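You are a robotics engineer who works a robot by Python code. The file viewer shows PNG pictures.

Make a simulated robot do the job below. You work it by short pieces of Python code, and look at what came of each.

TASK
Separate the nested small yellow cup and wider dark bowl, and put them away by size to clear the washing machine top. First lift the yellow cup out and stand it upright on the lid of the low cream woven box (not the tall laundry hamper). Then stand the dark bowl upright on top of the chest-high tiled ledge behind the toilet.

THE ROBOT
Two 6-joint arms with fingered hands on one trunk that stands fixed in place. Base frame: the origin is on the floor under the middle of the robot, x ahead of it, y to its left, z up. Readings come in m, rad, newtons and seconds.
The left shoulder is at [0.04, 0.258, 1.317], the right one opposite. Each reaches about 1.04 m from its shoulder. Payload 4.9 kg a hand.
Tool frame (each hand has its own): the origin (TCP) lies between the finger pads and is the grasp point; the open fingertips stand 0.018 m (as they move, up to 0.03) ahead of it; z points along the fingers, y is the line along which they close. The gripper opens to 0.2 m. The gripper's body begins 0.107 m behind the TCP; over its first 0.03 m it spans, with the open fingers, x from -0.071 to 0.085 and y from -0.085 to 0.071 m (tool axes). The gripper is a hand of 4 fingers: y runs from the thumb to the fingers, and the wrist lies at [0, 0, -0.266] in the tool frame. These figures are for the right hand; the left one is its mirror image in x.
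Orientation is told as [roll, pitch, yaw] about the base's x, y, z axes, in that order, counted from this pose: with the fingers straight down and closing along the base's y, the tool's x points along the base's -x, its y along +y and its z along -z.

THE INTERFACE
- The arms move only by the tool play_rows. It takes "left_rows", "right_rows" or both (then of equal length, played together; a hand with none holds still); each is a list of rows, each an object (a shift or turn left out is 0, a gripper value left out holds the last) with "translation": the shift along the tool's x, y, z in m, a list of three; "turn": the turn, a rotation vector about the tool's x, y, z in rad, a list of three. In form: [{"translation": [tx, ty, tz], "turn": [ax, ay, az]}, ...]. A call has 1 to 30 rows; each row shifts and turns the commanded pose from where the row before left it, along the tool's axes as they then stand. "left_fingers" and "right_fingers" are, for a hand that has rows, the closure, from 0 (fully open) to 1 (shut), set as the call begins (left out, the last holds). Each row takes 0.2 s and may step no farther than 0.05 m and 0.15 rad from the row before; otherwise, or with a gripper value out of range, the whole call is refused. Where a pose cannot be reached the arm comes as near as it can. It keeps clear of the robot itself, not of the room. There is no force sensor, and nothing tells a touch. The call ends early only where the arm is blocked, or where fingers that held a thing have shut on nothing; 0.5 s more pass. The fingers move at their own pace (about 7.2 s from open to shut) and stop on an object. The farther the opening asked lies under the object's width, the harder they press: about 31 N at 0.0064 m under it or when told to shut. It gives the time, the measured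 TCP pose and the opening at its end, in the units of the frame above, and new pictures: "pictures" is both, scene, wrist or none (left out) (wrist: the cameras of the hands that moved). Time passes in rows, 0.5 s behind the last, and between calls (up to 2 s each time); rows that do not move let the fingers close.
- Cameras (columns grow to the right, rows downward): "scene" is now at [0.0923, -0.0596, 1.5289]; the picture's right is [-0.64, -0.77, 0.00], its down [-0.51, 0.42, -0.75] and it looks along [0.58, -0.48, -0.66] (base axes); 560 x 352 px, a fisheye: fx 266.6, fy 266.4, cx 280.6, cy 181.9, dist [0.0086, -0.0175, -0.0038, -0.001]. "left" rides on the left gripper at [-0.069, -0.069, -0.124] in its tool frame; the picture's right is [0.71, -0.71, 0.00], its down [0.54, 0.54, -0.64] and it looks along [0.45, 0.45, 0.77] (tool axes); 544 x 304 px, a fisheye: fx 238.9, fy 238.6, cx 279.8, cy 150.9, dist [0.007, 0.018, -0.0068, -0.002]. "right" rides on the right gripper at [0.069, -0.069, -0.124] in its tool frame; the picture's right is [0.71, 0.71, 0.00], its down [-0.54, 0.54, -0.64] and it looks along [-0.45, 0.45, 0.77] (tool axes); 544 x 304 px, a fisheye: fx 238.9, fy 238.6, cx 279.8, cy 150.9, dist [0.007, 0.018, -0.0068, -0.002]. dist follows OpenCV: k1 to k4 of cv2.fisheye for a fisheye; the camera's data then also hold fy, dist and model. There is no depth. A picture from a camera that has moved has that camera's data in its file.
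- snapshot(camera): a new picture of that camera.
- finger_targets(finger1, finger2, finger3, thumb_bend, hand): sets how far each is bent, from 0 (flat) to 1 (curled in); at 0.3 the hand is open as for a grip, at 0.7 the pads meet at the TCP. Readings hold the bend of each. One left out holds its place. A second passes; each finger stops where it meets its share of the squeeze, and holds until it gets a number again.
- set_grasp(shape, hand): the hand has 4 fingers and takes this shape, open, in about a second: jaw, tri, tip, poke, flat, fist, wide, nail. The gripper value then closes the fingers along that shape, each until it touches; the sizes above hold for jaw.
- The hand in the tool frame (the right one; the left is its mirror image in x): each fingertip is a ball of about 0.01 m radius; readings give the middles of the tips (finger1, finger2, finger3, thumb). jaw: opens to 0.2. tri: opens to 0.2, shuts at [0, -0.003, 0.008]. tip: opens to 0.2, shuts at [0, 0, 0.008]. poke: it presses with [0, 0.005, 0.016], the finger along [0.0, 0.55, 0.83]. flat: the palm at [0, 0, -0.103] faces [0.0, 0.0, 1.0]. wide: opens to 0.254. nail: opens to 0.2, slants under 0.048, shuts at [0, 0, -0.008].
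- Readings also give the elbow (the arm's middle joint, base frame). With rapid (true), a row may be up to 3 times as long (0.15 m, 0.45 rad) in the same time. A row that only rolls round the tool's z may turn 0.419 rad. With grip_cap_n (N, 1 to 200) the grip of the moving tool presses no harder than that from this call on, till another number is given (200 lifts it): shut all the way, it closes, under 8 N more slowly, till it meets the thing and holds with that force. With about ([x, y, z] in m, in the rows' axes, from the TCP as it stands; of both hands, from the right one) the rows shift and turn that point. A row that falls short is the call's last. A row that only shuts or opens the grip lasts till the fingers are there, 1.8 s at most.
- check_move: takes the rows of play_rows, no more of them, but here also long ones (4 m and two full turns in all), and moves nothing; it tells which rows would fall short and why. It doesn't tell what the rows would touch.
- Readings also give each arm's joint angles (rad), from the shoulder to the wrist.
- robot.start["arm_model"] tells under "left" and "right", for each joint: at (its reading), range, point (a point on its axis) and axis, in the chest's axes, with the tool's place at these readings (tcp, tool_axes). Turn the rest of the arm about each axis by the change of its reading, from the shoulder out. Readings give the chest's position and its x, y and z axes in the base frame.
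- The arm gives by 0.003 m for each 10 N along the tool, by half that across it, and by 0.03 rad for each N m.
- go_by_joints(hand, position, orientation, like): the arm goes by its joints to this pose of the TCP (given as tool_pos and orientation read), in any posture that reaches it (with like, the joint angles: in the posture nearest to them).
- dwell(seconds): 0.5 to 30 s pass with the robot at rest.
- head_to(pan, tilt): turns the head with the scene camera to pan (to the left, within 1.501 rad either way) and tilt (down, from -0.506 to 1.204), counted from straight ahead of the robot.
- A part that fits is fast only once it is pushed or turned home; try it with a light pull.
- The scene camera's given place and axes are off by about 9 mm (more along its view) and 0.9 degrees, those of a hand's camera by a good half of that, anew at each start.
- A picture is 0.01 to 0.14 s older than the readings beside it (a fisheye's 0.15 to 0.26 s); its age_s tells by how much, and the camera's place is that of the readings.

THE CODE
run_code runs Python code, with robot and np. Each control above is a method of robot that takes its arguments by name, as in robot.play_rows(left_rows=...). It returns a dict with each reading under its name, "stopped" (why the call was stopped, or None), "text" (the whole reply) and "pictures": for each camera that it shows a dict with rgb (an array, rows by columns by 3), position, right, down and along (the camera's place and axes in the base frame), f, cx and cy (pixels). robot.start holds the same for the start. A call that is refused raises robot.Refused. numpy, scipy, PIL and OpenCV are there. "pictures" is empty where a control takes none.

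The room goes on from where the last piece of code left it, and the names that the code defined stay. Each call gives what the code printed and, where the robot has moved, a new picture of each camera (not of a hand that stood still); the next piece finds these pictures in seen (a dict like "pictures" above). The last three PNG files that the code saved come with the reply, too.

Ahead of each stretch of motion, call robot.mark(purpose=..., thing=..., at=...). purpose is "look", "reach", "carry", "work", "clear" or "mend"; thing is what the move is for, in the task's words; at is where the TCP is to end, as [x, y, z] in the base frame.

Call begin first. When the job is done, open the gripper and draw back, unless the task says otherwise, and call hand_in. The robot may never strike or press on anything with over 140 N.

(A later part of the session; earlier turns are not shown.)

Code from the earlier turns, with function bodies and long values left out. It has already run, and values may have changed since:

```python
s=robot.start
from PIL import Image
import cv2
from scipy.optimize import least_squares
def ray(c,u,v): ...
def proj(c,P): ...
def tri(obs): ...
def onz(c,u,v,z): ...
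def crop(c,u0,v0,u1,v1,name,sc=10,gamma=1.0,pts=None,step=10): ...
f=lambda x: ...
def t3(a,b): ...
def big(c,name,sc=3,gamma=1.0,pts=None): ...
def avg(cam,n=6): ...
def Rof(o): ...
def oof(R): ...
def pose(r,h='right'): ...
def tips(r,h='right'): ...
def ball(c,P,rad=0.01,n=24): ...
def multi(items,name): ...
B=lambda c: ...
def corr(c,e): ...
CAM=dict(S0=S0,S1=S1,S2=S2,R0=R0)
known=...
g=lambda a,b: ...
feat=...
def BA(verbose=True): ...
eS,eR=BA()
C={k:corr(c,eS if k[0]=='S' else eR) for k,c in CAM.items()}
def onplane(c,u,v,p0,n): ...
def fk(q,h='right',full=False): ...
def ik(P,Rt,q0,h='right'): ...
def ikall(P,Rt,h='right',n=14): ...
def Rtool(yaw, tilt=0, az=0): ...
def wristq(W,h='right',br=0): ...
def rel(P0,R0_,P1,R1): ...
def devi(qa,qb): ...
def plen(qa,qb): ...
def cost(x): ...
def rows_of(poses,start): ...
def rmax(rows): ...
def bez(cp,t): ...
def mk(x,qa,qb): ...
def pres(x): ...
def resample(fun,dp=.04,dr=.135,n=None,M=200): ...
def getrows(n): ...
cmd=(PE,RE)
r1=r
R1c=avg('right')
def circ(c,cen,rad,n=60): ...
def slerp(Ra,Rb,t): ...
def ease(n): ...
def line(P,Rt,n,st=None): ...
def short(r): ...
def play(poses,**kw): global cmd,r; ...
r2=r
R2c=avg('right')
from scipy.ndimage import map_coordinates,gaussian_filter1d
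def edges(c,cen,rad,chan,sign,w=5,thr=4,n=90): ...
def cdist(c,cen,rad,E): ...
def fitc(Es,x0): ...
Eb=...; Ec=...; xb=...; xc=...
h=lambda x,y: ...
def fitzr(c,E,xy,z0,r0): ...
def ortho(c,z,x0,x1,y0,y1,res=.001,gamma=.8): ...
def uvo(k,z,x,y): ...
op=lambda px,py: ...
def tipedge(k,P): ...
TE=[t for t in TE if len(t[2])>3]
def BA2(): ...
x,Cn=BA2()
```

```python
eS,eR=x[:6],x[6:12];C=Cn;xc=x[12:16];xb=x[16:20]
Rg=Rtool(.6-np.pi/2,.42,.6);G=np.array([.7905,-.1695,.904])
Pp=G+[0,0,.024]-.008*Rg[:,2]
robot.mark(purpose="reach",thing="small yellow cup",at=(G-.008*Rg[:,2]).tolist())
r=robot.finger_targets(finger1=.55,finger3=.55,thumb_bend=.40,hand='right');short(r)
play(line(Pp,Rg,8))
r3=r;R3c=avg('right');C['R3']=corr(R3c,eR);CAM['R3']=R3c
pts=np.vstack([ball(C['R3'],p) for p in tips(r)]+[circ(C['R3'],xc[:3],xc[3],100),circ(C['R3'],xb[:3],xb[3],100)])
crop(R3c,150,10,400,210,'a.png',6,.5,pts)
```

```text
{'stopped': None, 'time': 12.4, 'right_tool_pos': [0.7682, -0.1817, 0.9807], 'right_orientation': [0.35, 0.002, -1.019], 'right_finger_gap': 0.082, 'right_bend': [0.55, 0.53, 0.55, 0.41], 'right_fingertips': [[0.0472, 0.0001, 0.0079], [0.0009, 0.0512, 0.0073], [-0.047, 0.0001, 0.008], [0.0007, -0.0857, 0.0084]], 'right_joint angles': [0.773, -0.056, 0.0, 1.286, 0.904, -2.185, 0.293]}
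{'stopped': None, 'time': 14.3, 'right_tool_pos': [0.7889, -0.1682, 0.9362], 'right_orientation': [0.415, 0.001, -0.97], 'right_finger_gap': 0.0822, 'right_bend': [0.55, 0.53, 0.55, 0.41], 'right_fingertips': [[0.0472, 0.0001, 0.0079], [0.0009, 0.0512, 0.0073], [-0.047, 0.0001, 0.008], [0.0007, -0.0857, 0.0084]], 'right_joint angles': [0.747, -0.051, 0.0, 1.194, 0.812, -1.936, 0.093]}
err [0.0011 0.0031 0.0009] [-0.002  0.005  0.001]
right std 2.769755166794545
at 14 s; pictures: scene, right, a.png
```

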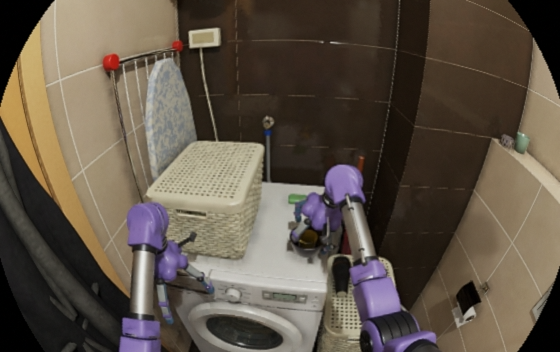

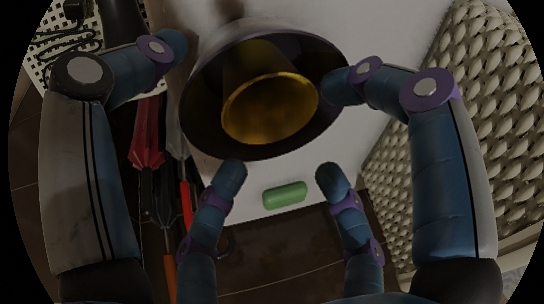

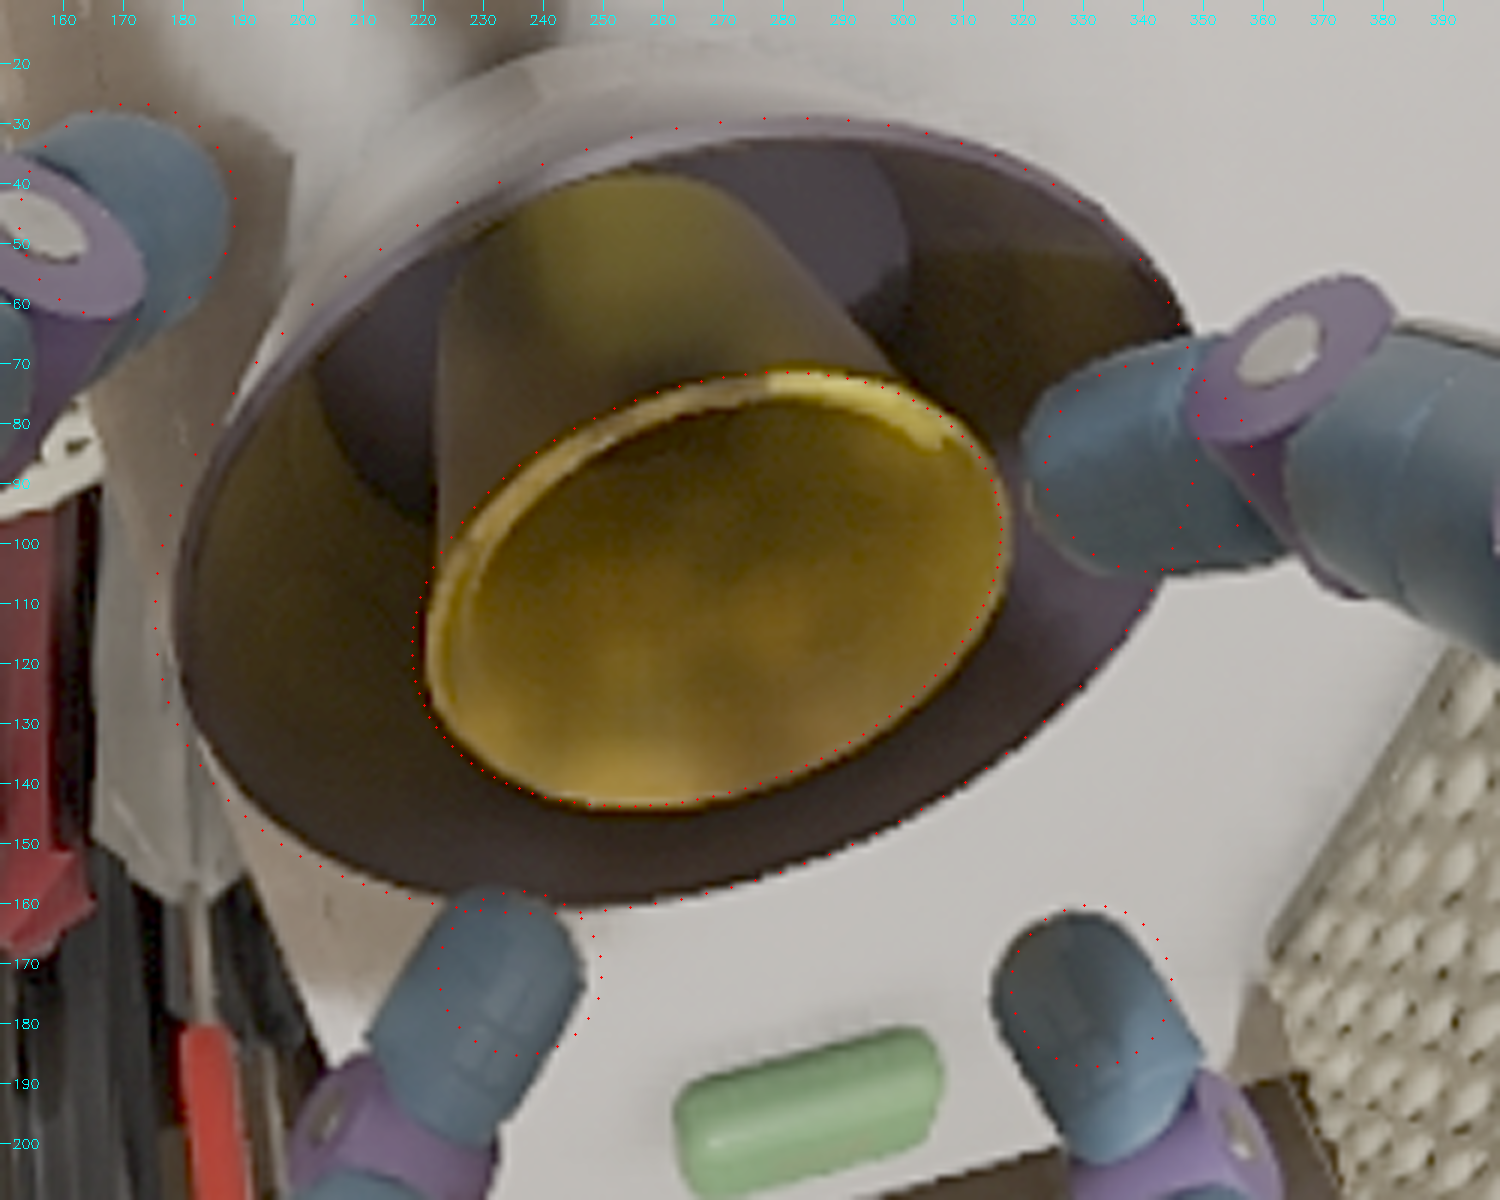

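```python
o=robot.snapshot(camera='right');print(o['text']);print(o.keys())
def campose(c): return np.array(c['position']),np.array([c['right'],c['down'],c['along']]).T
p0_,R0_=pose(s);cp0,cR0=campose(s['pictures']['right']);tc=R0_.T@(cp0-p0_);Rc=R0_.T@cR0
def tcp_from(c):
    cp_,cR=campose(c);Rr=cR@Rc.T;return cp_-Rr@tc,Rr
for c,rr in ((R1c,r1),(R2c,r2),(R3c,r3),(seen['right'],r3),(o['pictures']['right'],r3)):
    P,Rr=tcp_from(c);print(P.round(4),oof(Rr).round(4),rr['right_tool_pos'],rr['right_orientation'])
print(cmd[0],oof(cmd[1]))
R3c=avg('right');C['R3']=corr(R3c,eR);CAM['R3']=R3c
Ec['R3']=edges(C['R3'],xc[:3],xc[3],[.6,.4,0],-1,w=4);Eb['R3']=edges(C['R3'],xb[:3],xb[3],[.33,.33,.33],1,w=4)
for ks in (('R3',),('R2','R3'),('R1','R2','R3'),('R1','R2','R3','S0','S2','R0')):
    print(ks,fitc({k:Ec[k] for k in ks},xc),fitc({k:Eb[k] for k in ks},xb))
```

```text
taken
dict_keys(['stopped', 'text', 'taken', 'pictures'])
[ 0.7596 -0.2358  1.0517] [ 0.609  -0.0232 -1.0198] [0.7592, -0.2371, 1.0528] [0.611, -0.021, -1.016]
[ 0.768  -0.1822  0.9793] [ 0.3475  0.0018 -1.0191] [0.7683, -0.1822, 0.9804] [0.349, 0.003, -1.017]
[ 0.7886 -0.1697  0.9354] [ 0.4146  0.0017 -0.9725] [0.7889, -0.1682, 0.9362] [0.415, 0.001, -0.97]
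[ 0.7886 -0.1697  0.9354] [ 0.4146  0.0017 -0.9725] [0.7889, -0.1682, 0.9362] [0.415, 0.001, -0.97]
[ 0.7886 -0.1697  0.9354] [ 0.4146  0.0017 -0.9725] [0.7889, -0.1682, 0.9362] [0.415, 0.001, -0.97]
[ 0.78780769 -0.17134191  0.93530471] [ 0.42        0.         -0.97079633]
right std 2.476707496266854
('R3',) (array([ 0.82479923, -0.16535152,  0.8806306 ,  0.04379037]), np.float64(0.16440265846999552)) (array([ 0.79763948, -0.16749778,  0.90165096,  0.06461478]), np.float64(0.18659204231698362))
('R2', 'R3') (array([ 0.7903563 , -0.16829005,  0.91002932,  0.03426806]), np.float64(0.36100833314149805)) (array([ 0.79133664, -0.16818705,  0.90714025,  0.06142916]), np.float64(0.44157837520754667))
('R1', 'R2', 'R3') (array([ 0.79108475, -0.16906333,  0.90906578,  0.03459788]), np.float64(0.30795594777815094)) (array([ 0.79299584, -0.16867308,  0.90519228,  0.06207069]), np.float64(0.5507493280423473))
('R1', 'R2', 'R3', 'S0', 'S2', 'R0') (array([ 0.79172185, -0.16888565,  0.90832927,  0.03489403]), np.float64(0.29688594491908604)) (array([ 0.79066034, -0.16911344,  0.90769843,  0.06103704]), np.float64(0.2779283965809443))
at 14 s; pictures: none, as the robot has not moved
```

```python
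P,Rr=tcp_from(R3c)
for uv in ((362.9,67.6),(425,86)):
    print(((onplane(C['R3'],*uv,P-Rr[:,1]*.0115,Rr[:,1])-P)@Rr).round(4))
print('thumb',((onplane(C['R3'],156.6,47,P+Rr[:,0]*.0115,Rr[:,0])-P)@Rr).round(4))
for ks in (('R3',),):
    for E,x0 in ((Ec,xc),(Eb,xb)):
        o=least_squares(lambda x:cdist(C['R3'],x,x0[3],E['R3']),x0[:3],loss='cauchy',f_scale=.5,x_scale=.001);print(o.x.round(4),'rel to tips mid',(o.x-P-.008*Rr[:,2]).round(4))
```

```text
[ 0.0646 -0.0115 -0.0145]
[ 0.0771 -0.0115 -0.0512]
thumb [ 0.0115 -0.084  -0.022 ]
[ 0.7922 -0.1679  0.9084] rel to tips mid [ 0.001  -0.     -0.0196]
[ 0.7911 -0.168   0.9074] rel to tips mid [-0.0002 -0.0002 -0.0207]
at 14 s; pictures: none, as the robot has not moved
```

```python
Pg=cmd[0]+[.0005,0,-.0225]
robot.mark(purpose="reach",thing="small yellow cup",at=Pg.tolist())
r=robot.finger_targets(finger1=.557,finger3=.557,hand='right');short(r)
play(line(Pg,Rg,6),grip_cap_n=16)
R4c=avg('right',4);C['R4']=corr(R4c,eR)
pts=np.vstack([ball(C['R4'],p) for p in tips(r)]+[circ(C['R4'],xc[:3],xc[3],100),circ(C['R4'],xb[:3],xb[3],100)])
crop(R4c,150,10,400,210,'a.png',6,.5,pts);print(tips(r))
```

```text
{'stopped': None, 'time': 15.2, 'right_tool_pos': [0.7887, -0.1682, 0.9367], 'right_orientation': [0.417, 0.0, -0.973], 'right_finger_gap': 0.0822, 'right_bend': [0.55, 0.53, 0.55, 0.41], 'right_fingertips': [[0.0472, 0.0001, 0.0079], [0.0009, 0.0512, 0.0073], [-0.047, 0.0001, 0.008], [0.0007, -0.0857, 0.0084]], 'right_joint angles': [0.745, -0.052, 0.0, 1.197, 0.812, -1.936, 0.094]}
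{'stopped': None, 'time': 16.9, 'right_tool_pos': [0.788, -0.1684, 0.9189], 'right_orientation': [0.421, -0.001, -0.971], 'right_finger_gap': 0.0816, 'right_bend': [0.56, 0.53, 0.56, 0.41], 'right_fingertips': [[0.046, -0.0006, 0.0083], [0.0009, 0.0512, 0.0073], [-0.0443, 0.0004, 0.007], [0.0007, -0.0857, 0.0084]], 'right_joint angles': [0.728, -0.051, 0.0, 1.18, 0.787, -1.881, 0.058]}
err [-0.0003  0.0029  0.0061] [-0.    -0.001 -0.   ]
right std 3.0654834773023256
[[ 0.7643865  -0.12883017  0.91103355]
 [ 0.82851919 -0.13958385  0.9331606 ]
 [ 0.81567244 -0.20315171  0.91271901]
 [ 0.72589857 -0.21007101  0.8762095 ]]
at 17 s; pictures: scene, right, a.png
```

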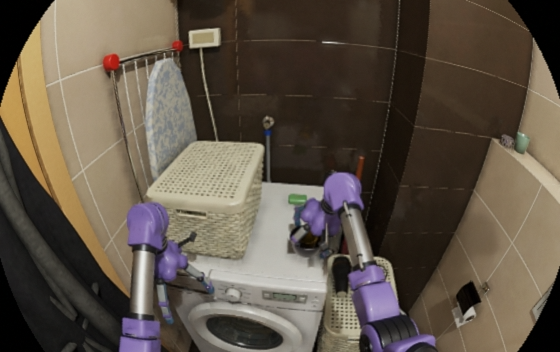

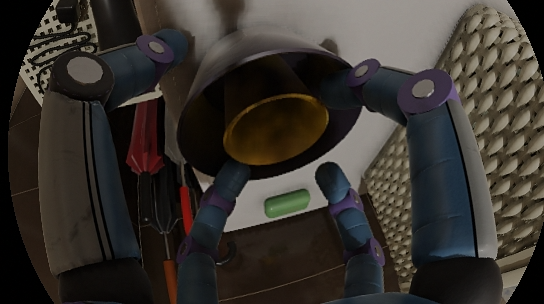

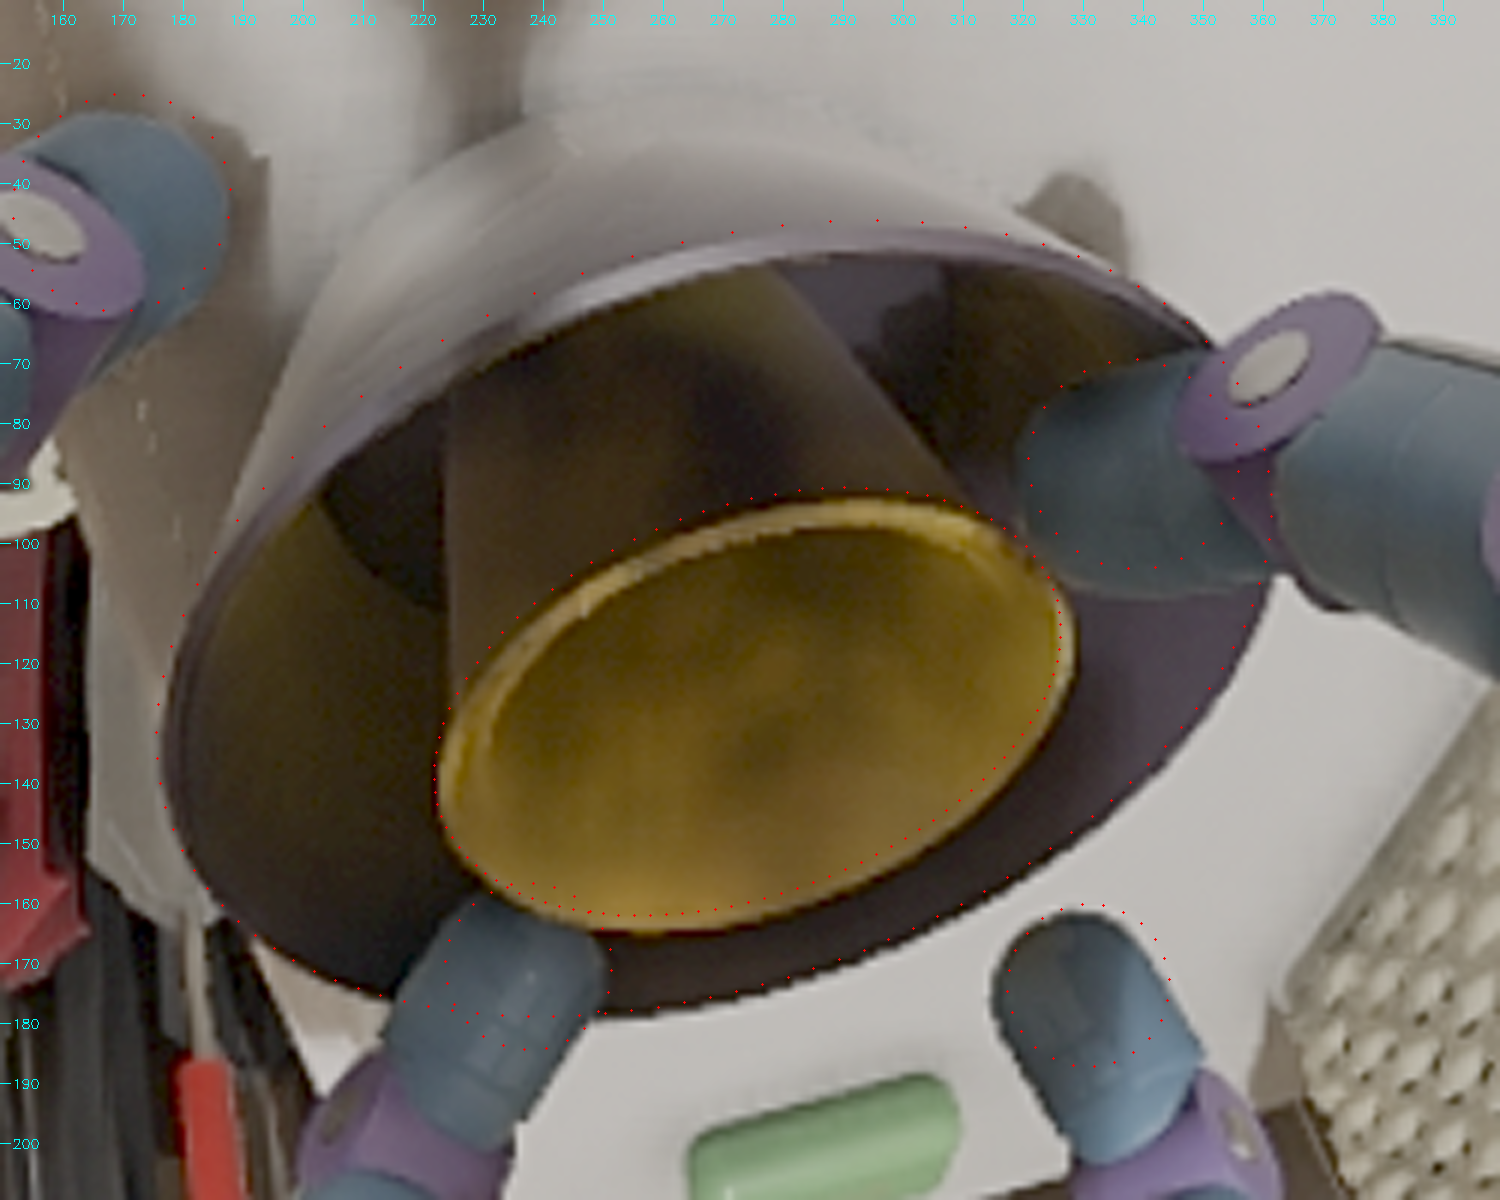

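```python
r=robot.finger_targets(finger1=.585,finger3=.585,hand='right');short(r)
R5c=avg('right',4);C['R5']=corr(R5c,eR)
pts=np.vstack([ball(C['R5'],p) for p in tips(r)]+[circ(C['R5'],xc[:3],xc[3],100),circ(C['R5'],xb[:3],xb[3],100)])
crop(R5c,150,10,400,210,'a.png',6,.5,pts);print(tips(r));print(r['text'])
```

```text
{'stopped': None, 'time': 18.2, 'right_tool_pos': [0.7891, -0.1692, 0.9164], 'right_orientation': [0.42, -0.003, -0.969], 'right_finger_gap': 0.0805, 'right_bend': [0.58, 0.53, 0.57, 0.41], 'right_fingertips': [[0.0401, 0.0019, 0.0086], [0.0009, 0.0512, 0.0073], [-0.0407, -0.004, 0.0097], [0.0007, -0.0857, 0.0084]], 'right_joint angles': [0.726, -0.051, 0.0, 1.178, 0.78, -1.876, 0.054]}
right std 3.9995336305287323
[[ 0.77073131 -0.13319502  0.90920191]
 [ 0.82955715 -0.14027143  0.93060902]
 [ 0.81240866 -0.20260412  0.90603414]
 [ 0.72709508 -0.21108947  0.87378307]]
time: 18.2
left_tool_pos: [0.6029, 0.2584, 0.8935]
left_orientation: [0.0, -0.003, 0.001]
left_finger_gap: 0.1999
left_shape: jaw
left_bend: [0.3, 0.3, 0.3, 0.3]
left_fingertips: [[-0.1102, -0.0001, 0.0078], [-0.0001, 0.1096, 0.0081], [0.1098, -0.0003, 0.0081], [-0.0001, -0.1103, 0.007]]
left_joint angles: [0.466, 0.0, 0.0, 1.599, 1.847, 2.861, -2.866]
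left_elbow: [0.2356, 0.2571, 0.9963]
right_tool_pos: [0.7891, -0.1692, 0.9164]
right_orientation: [0.42, -0.003, -0.969]
right_finger_gap: 0.0805
right_shape: fingers
right_bend: [0.58, 0.53, 0.57, 0.41]
right_fingertips: [[0.0401, 0.0019, 0.0086], [0.0009, 0.0512, 0.0073], [-0.0407, -0.004, 0.0097], [0.0007, -0.0857, 0.0084]]
right_joint angles: [0.726, -0.051, 0.0, 1.178, 0.78, -1.876, 0.054]
right_elbow: [0.3119, -0.2387, 1.0588]
chest position: [-0.0005, 0.0008, 1.3169]
chest axes: [[1.0, -0.0001, 0.0001], [0.0001, 1.0, 0.0], [-0.0001, 0.0, 1.0]]
head pan, tilt: [-0.099, 0.55]
at 18 s; pictures: scene, a.png
```

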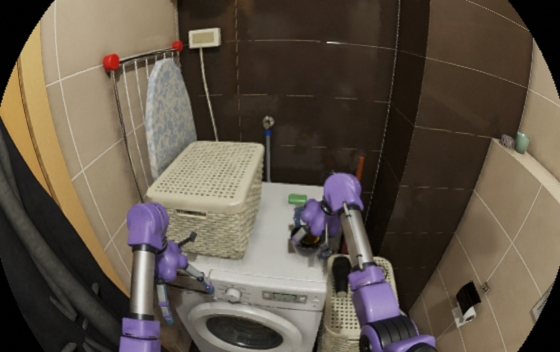

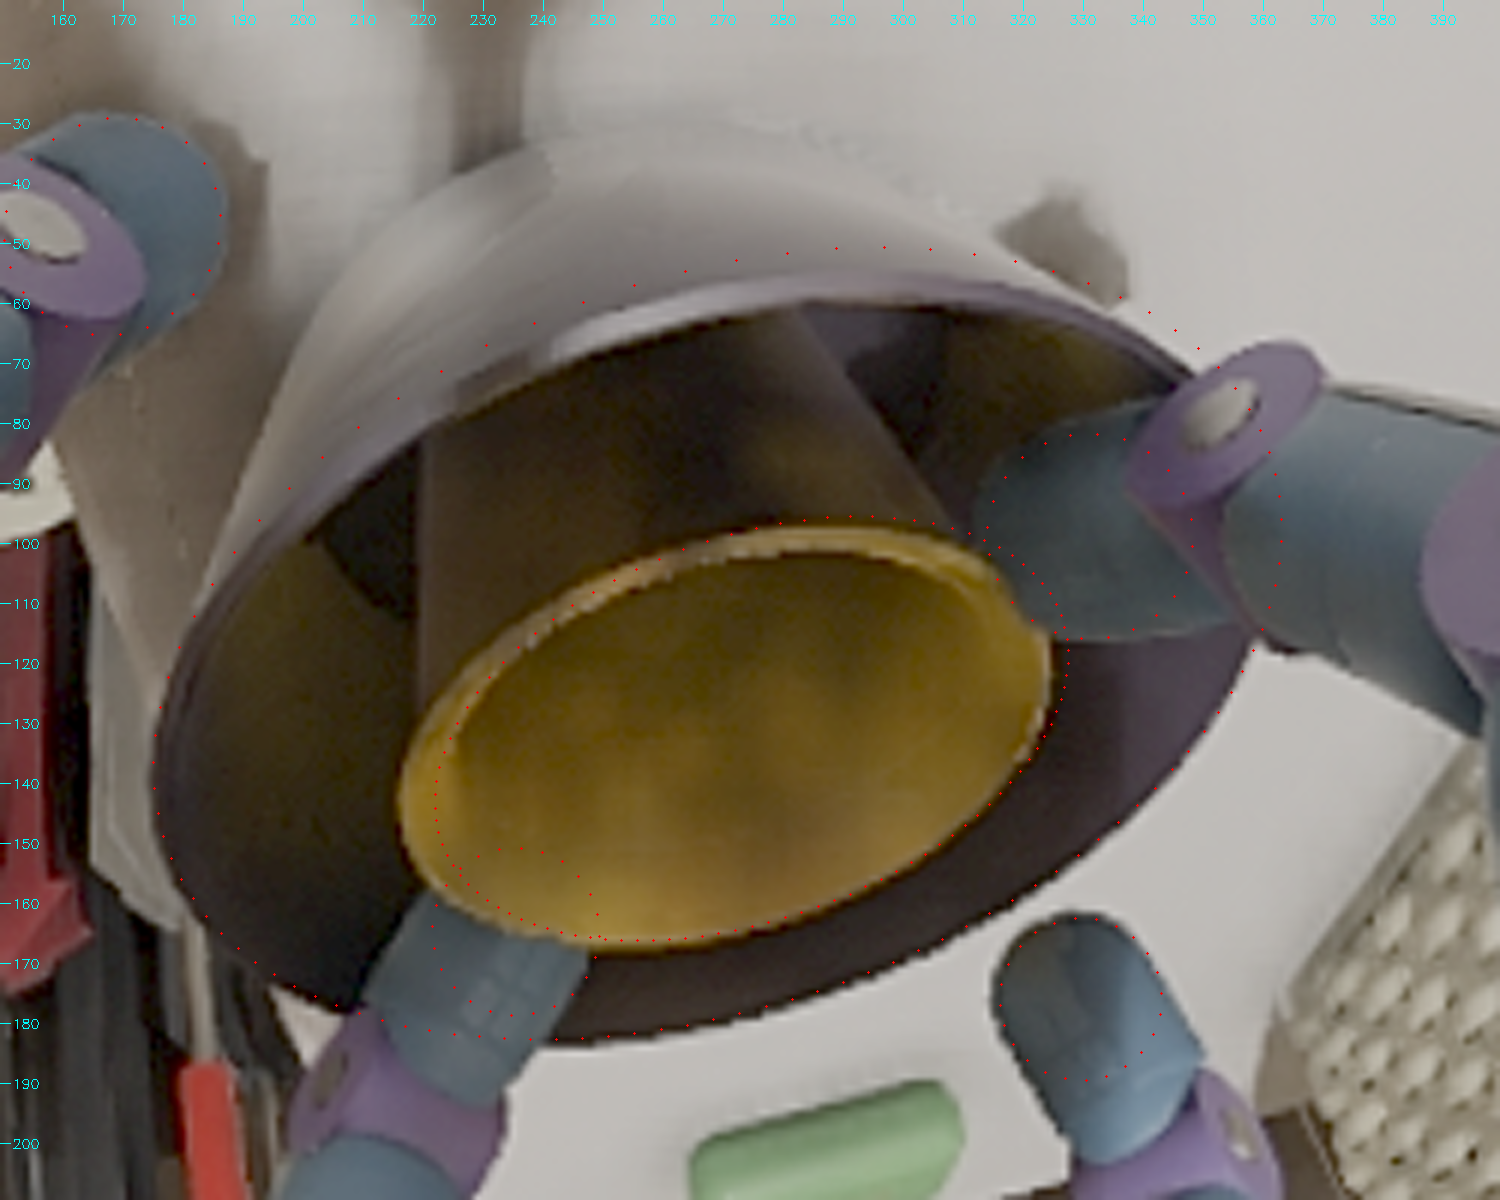

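```python
Pl=cmd[0]+[0,0,.085]
robot.mark(purpose="carry",thing="small yellow cup",at=Pl.tolist())
play(line(Pl,Rg,12))
R6c=avg('right',4);C['R6']=corr(R6c,eR);r6=r
crop(R6c,150,0,400,210,'a.png',6,.5,circ(C['R6'],xb[:3],xb[3],100))
```

```text
{'stopped': None, 'time': 21.0, 'right_tool_pos': [0.7884, -0.1689, 0.999], 'right_orientation': [0.418, 0.001, -0.971], 'right_finger_gap': 0.0788, 'right_bend': [0.58, 0.53, 0.59, 0.41], 'right_fingertips': [[0.0408, -0.0003, 0.0085], [0.0009, 0.0512, 0.0073], [-0.0365, -0.0113, 0.0115], [0.0007, -0.0857, 0.0084]], 'right_joint angles': [0.81, -0.054, 0.0, 1.246, 0.901, -2.1, 0.208]}
err [0.0001 0.0024 0.0012] [-0.     0.002 -0.   ]
right std 1.7385825133909194
at 21 s; pictures: scene, right, a.png
```

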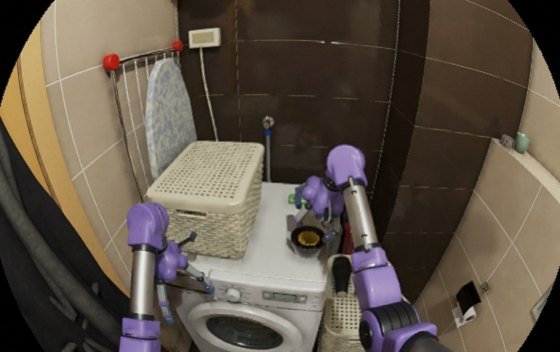

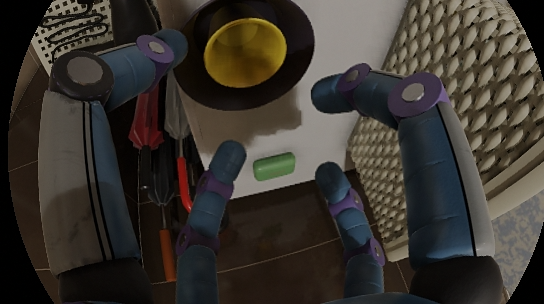

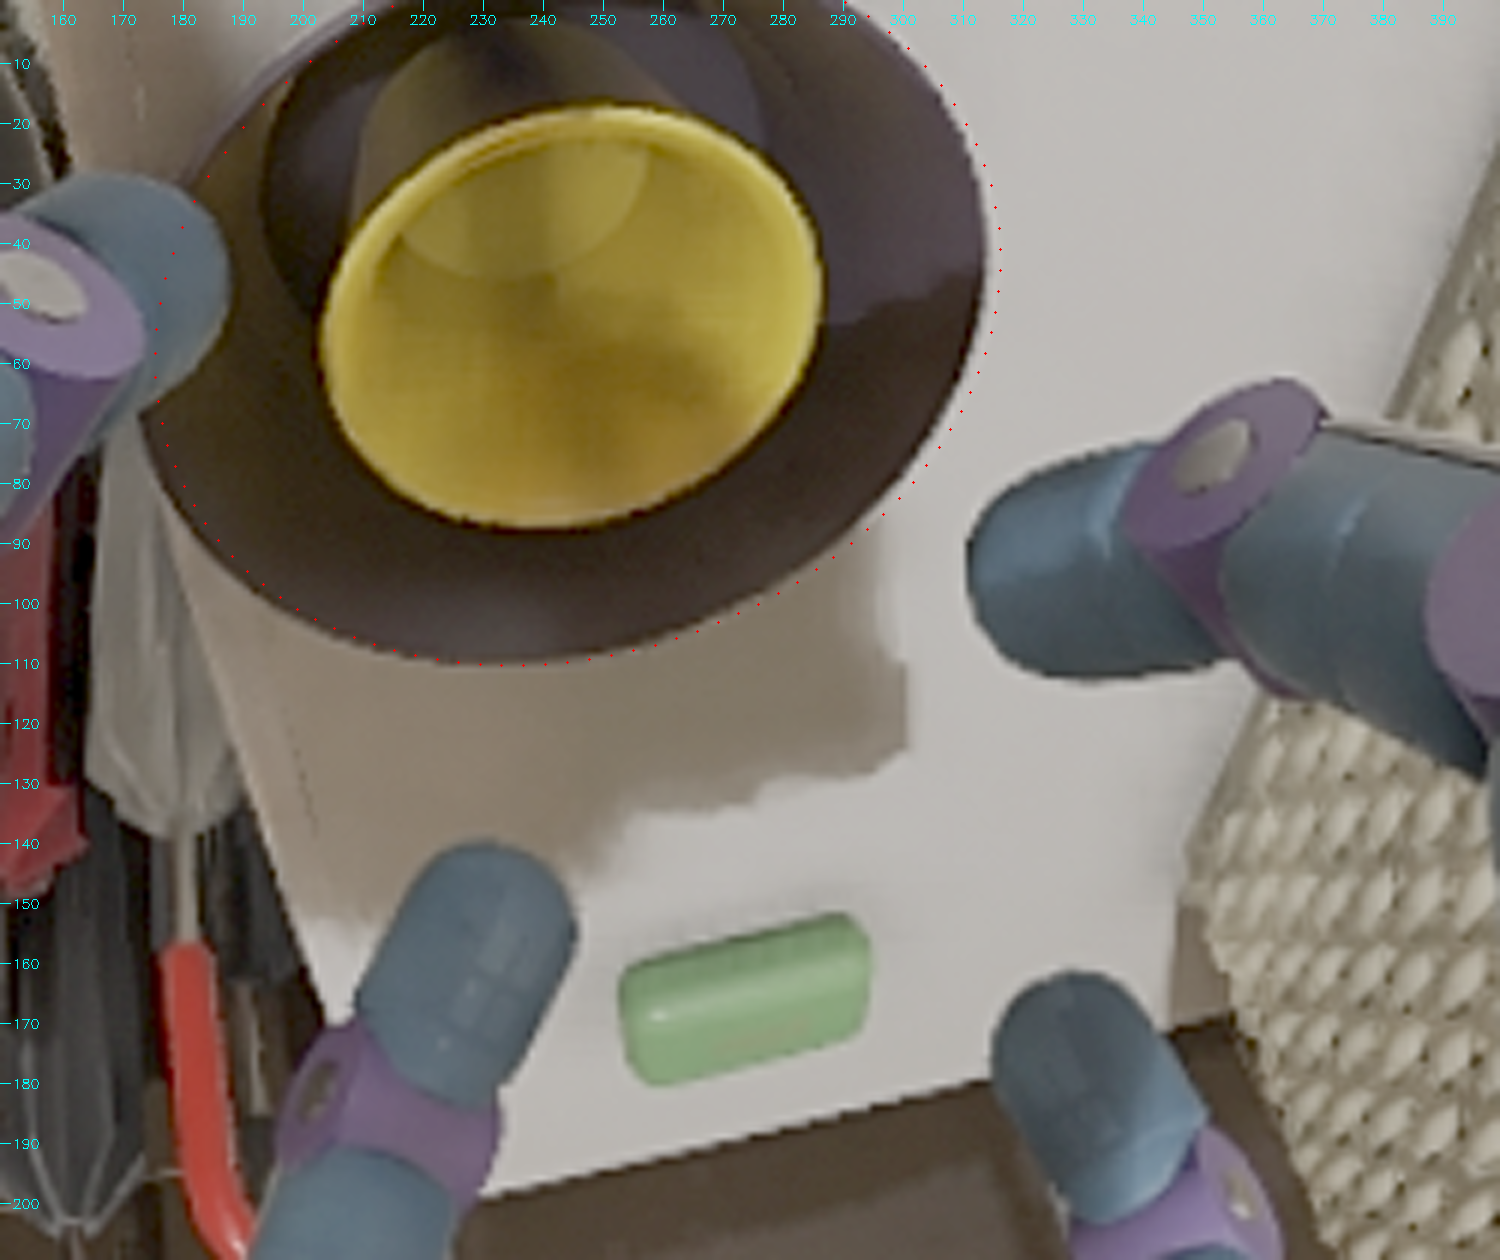

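```python
def refit(k,x0,chan,sign,w=6):
    x=np.array(x0,float)
    for ww in (w,3):
        E=edges(C[k],x[:3],x[3],chan,sign,w=ww)
        o=least_squares(lambda y:cdist(C[k],np.r_[y,x[2]],x[3],E),x[:2],loss='cauchy',f_scale=.5,x_scale=.001);x[:2]=o.x
    o2=least_squares(lambda y:cdist(C[k],y,x[3],E),x[:3],loss='cauchy',f_scale=.5,x_scale=.001)
    print(k,x.round(4),np.median(np.abs(o.fun)).round(2),'free z',o2.x.round(4),np.median(np.abs(o2.fun)).round(2),len(E));return x
YC=([.6,.4,0],-1);BC=([.33,.33,.33],1)
xc2=refit('R6',[.787,-.171,.909,.0346],*YC);xb2=refit('R6',xb,*BC)
Rg2=Rtool(.6,.42,.6)
print(ik(np.r_[xc2[:2],.915],Rg2,r['right_joint angles']))
for z in (1.165,1.2): print(ik(np.array([.803,.098,z]),Rtool(.9,.42,.9),[1.3,-.38,0,.7,.9,-2.2,-1.3]))
```

```text
R6 [ 0.7842 -0.1713  0.909   0.0346] 0.19 free z [ 0.7836 -0.1714  0.91  ] 0.12 90
R6 [ 0.7894 -0.1719  0.9075  0.0613] 0.33 free z [ 0.7881 -0.1721  0.9087] 0.12 72
(array([ 0.71450258, -0.04525853,  0.        ,  1.19355388,  0.79259473,
       -1.88421335, -1.51393084]), np.float64(8.136096638874202e-12))
(array([ 1.34359702, -0.39019591,  0.        ,  0.6432138 ,  0.78978188,
       -2.00767887, -1.40837443]), np.float64(1.5066331842078013e-09))
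(array([ 1.42591972, -0.38342313,  0.        ,  0.58426457,  0.83246266,
       -2.03043173, -1.38140776]), np.float64(3.301178167367945e-11))
at 21 s; pictures: none, as the robot has not moved
```

```python
Rg=Rtool(.1,.42,.1);OFF=np.array([.0003,.0020,.0010])
G=np.array([.784,-.1717,.908])
Pg=G-.008*Rg[:,2]-OFF
robot.mark(purpose="mend",thing="small yellow cup",at=Pg.tolist())
r=robot.set_grasp(shape='tip',hand='right');short(r)
ft=np.array(r['right_fingertips']);print('tips at grasp',(Pg+OFF+ft@Rg.T).round(3))
```

```text
{'stopped': None, 'time': 21.9, 'right_tool_pos': [0.7884, -0.1688, 0.9989], 'right_orientation': [0.418, 0.001, -0.971], 'right_finger_gap': 0.1903, 'right_bend': [0.12, 0.31, 0.12, 0.32], 'right_fingertips': [[0.1348, 0.0005, -0.0038], [-0.0004, 0.1079, 0.0077], [-0.1368, -0.0009, -0.0061], [0.0002, -0.1088, 0.008]], 'right_joint angles': [0.81, -0.054, 0.0, 1.246, 0.901, -2.1, 0.208]}
tips at grasp [[ 0.657 -0.184  0.864]
 [ 0.773 -0.064  0.908]
 [ 0.903 -0.161  0.977]
 [ 0.795 -0.28   0.908]]
at 22 s; pictures: scene, right
```

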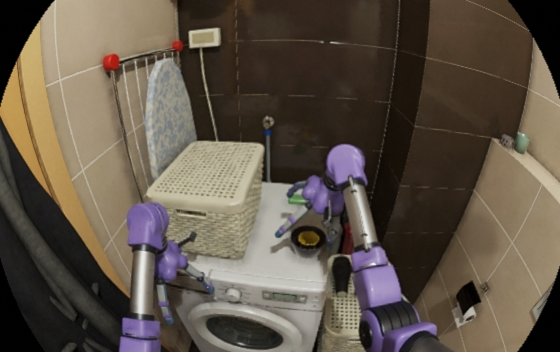

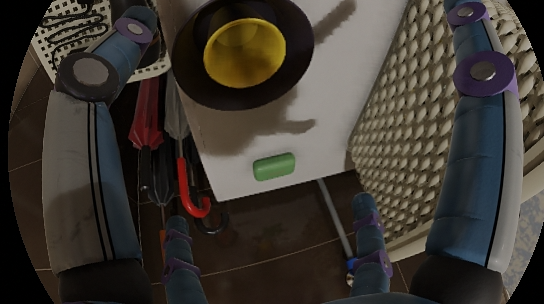

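```python
play(line(Pg+[0,0,.018],Rg,22),right_fingers=.637)
R7c=avg('right',5);C['R7']=corr(R7c,eR);r7=r
xc3=refit('R7',[.784,-.1714,.9095,.0346],*YC);xb3=refit('R7',[.7888,-.172,.908,.0613],*BC)
P,Rr=tcp_from(R7c);T7=P+np.array(r['right_fingertips'])@Rr.T;print(T7.round(4),tips(r).round(4),(T7[1]+T7[3])/2)
pts=np.vstack([ball(C['R7'],p) for p in T7]+[circ(C['R7'],xc3[:3],xc3[3],100),circ(C['R7'],xb3[:3],xb3[3],100)])
crop(R7c,160,10,410,210,'a.png',6,.5,pts)
```

```text
{'stopped': None, 'time': 26.8, 'right_tool_pos': [0.7794, -0.1735, 0.9335], 'right_orientation': [-0.002, -0.422, 0.102], 'right_finger_gap': 0.0733, 'right_bend': [0.0, 0.56, 0.0, 0.55], 'right_fingertips': [[0.1457, 0.0003, -0.0129], [0.0004, 0.0461, 0.0079], [-0.1459, -0.0005, -0.0135], [0.0001, -0.046, 0.0077]], 'right_joint angles': [0.668, -0.148, 0.0, 1.309, 0.504, -1.894, -1.019]}
err [-0.0011  0.0005  0.0012] [-0.002 -0.002  0.001]
right std 2.1912062773419647
R7 [ 0.7822 -0.1687  0.9095  0.0346] 0.34 free z [ 0.7816 -0.1693  0.9104] 0.2 90
R7 [ 0.7863 -0.17    0.908   0.0613] 0.31 free z [ 0.7861 -0.1706  0.909 ] 0.31 79
[[ 0.6433 -0.186   0.8856]
 [ 0.7789 -0.126   0.9263]
 [ 0.9075 -0.1596  1.0061]
 [ 0.7884 -0.2176  0.9268]] [[ 0.6419 -0.1872  0.8856]
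 [ 0.7776 -0.1274  0.926 ]
 [ 0.9064 -0.161   1.0056]
 [ 0.7871 -0.219   0.9265]] [ 0.78365023 -0.17182691  0.92656538]
at 27 s; pictures: scene, right, a.png
```

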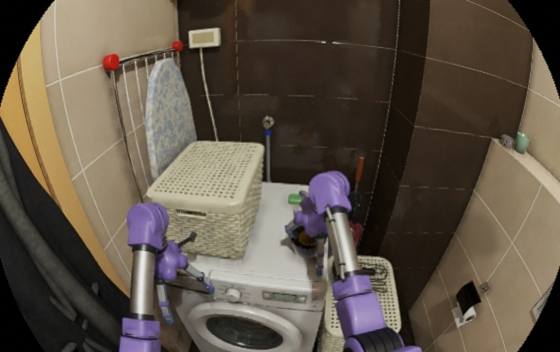

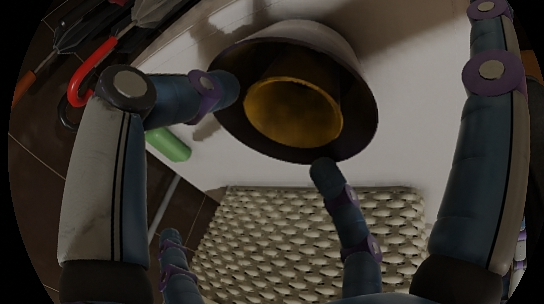

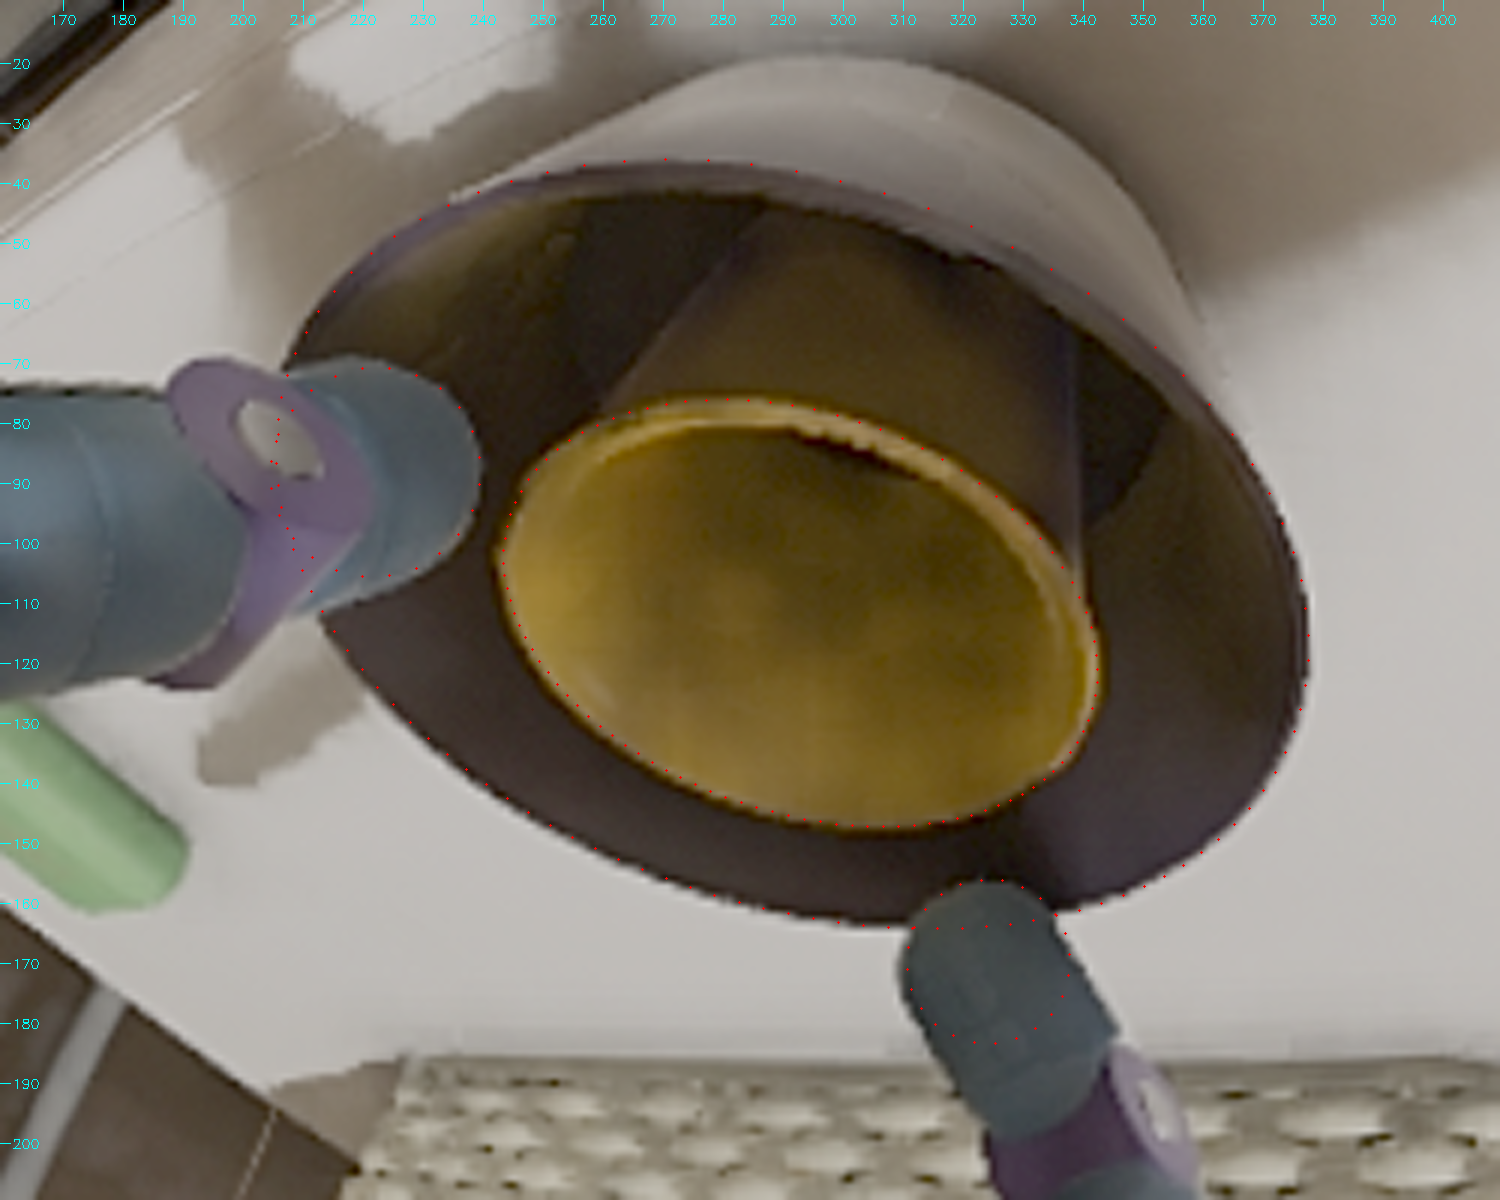

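```python
Pg=cmd[0]+[-.0012,.0022,-.021]
robot.mark(purpose="reach",thing="small yellow cup",at=Pg.tolist())
play(line(Pg,Rg,6),right_fingers=.657);print(tips(r).round(4))
play([cmd],right_fingers=1.0,grip_cap_n=14);print(tips(r).round(4))
R8c=avg('right',5);C['R8']=corr(R8c,eR);r8=r
xc4=refit('R8',xc3,*YC);xb4=refit('R8',xb3,*BC)
P,Rr=tcp_from(R8c);T8=P+np.array(r['right_fingertips'])@Rr.T;print(T8.round(4),(T8[1]+T8[3])/2)
pts=np.vstack([ball(C['R8'],p) for p in T8]+[circ(C['R8'],xc4[:3],xc4[3],100),circ(C['R8'],xb4[:3],xb4[3],100)])
crop(R8c,160,10,410,210,'a.png',6,.5,pts)
```

```text
{'stopped': None, 'time': 28.4, 'right_tool_pos': [0.7797, -0.1691, 0.9157], 'right_orientation': [0.002, -0.423, 0.101], 'right_finger_gap': 0.0674, 'right_bend': [0.0, 0.57, 0.0, 0.56], 'right_fingertips': [[0.144, 0.0004, -0.0108], [-0.0014, 0.0423, 0.0066], [-0.1459, -0.0005, -0.0135], [-0.0003, -0.043, 0.0075]], 'right_joint angles': [0.649, -0.15, 0.0, 1.29, 0.476, -1.836, -1.042]}
err [0.0004 0.0027 0.0044] [ 0.002 -0.003  0.002]
[[ 0.6446 -0.1824  0.8664]
 [ 0.7794 -0.1266  0.9103]
 [ 0.9066 -0.1568  0.9879]
 [ 0.7874 -0.2115  0.9089]]
{'stopped': None, 'time': 29.5, 'right_tool_pos': [0.7791, -0.1704, 0.9128], 'right_orientation': [0.001, -0.42, 0.099], 'right_finger_gap': 0.0604, 'right_bend': [0.13, 0.59, 0.12, 0.58], 'right_fingertips': [[0.1332, 0.0003, -0.0015], [0.0003, 0.0374, 0.0067], [-0.135, -0.0001, -0.0055], [0.0006, -0.0374, 0.0072]], 'right_joint angles': [0.648, -0.15, 0.0, 1.286, 0.473, -1.834, -1.044]}
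err [-0.0002  0.0014  0.0015] [ 0.001  0.    -0.001]
[[ 0.6574 -0.1822  0.8599]
 [ 0.7778 -0.1329  0.9066]
 [ 0.8995 -0.1585  0.9729]
 [ 0.7852 -0.2074  0.9059]]
right std 1.8345904280050158
R8 [ 0.7815 -0.1667  0.9095  0.0346] 0.52 free z [ 0.7801 -0.1685  0.9115] 0.33 88
R8 [ 0.7858 -0.1652  0.908   0.0613] 0.65 free z [ 0.7853 -0.166   0.9092] 0.14 71
[[ 0.6583 -0.1815  0.8575]
 [ 0.7785 -0.1321  0.9045]
 [ 0.9    -0.1574  0.9713]
 [ 0.7859 -0.2065  0.9041]] [ 0.78219361 -0.16931002  0.90431601]
at 29 s; pictures: scene, right, a.png
```

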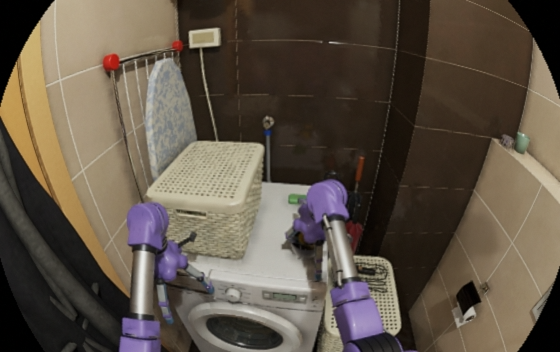

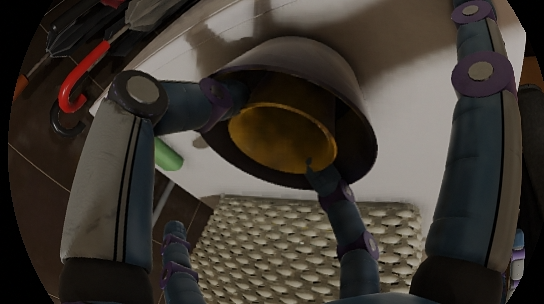

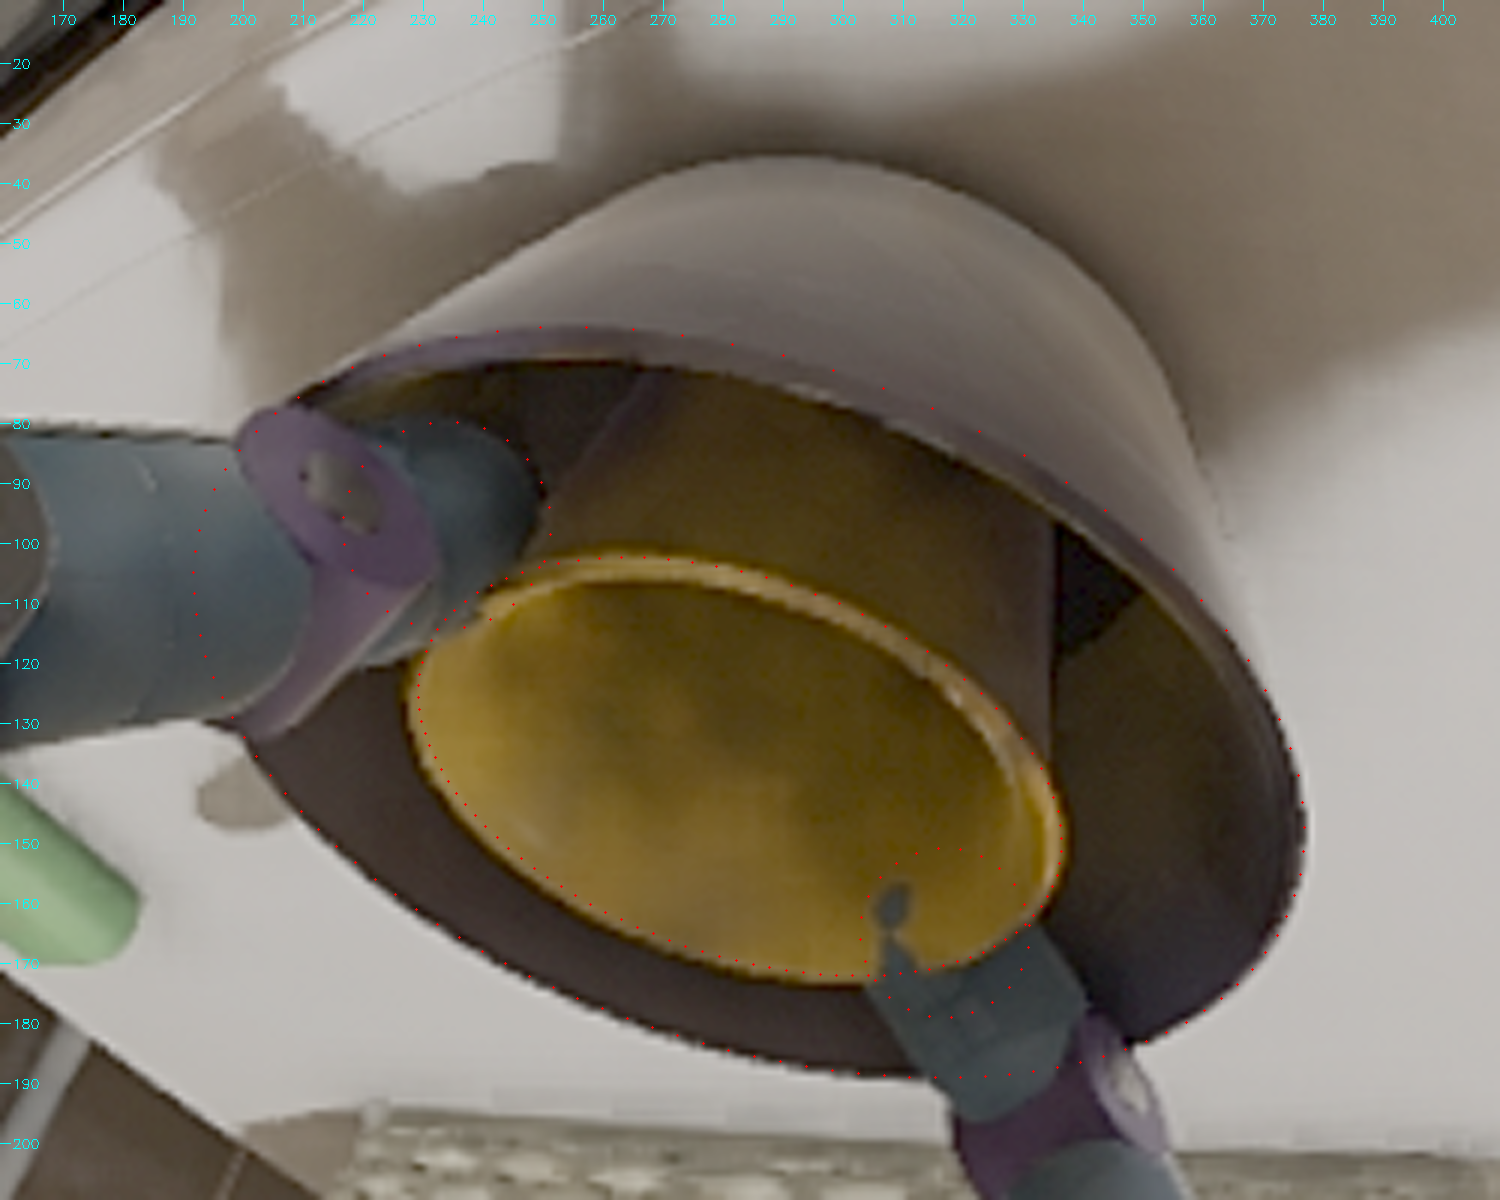

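```python
Pl=cmd[0]+[0,0,.08]
robot.mark(purpose="carry",thing="small yellow cup",at=Pl.tolist())
play(line(Pl,Rg,10))
R9c=avg('right',5);C['R9']=corr(R9c,eR);r9=r
P9,R9=tcp_from(R9c);P8,R8=tcp_from(R8c)
cup_t=R8.T@(np.array([.7801,-.1685,.9115])-P8)
crop(R9c,160,0,410,210,'a.png',6,.5,np.vstack([circ(C['R9'],P9+R9@cup_t,.0346,100),circ(C['R9'],[.7853,-.166,.909],.0613,100)]))
```

```text
{'stopped': None, 'time': 32.0, 'right_tool_pos': [0.78, -0.1689, 0.9914], 'right_orientation': [0.001, -0.422, 0.101], 'right_finger_gap': 0.0605, 'right_bend': [0.18, 0.59, 0.26, 0.58], 'right_fingertips': [[0.1262, 0.0003, 0.0016], [0.0003, 0.0374, 0.0067], [-0.1162, -0.0001, 0.0053], [0.0006, -0.0374, 0.0072]], 'right_joint angles': [0.733, -0.159, 0.0, 1.358, 0.581, -2.056, -0.932]}
err [0.0007 0.0029 0.0001] [ 0.001 -0.002  0.001]
right std 2.2879363904600014
at 32 s; pictures: scene, right, a.png
```

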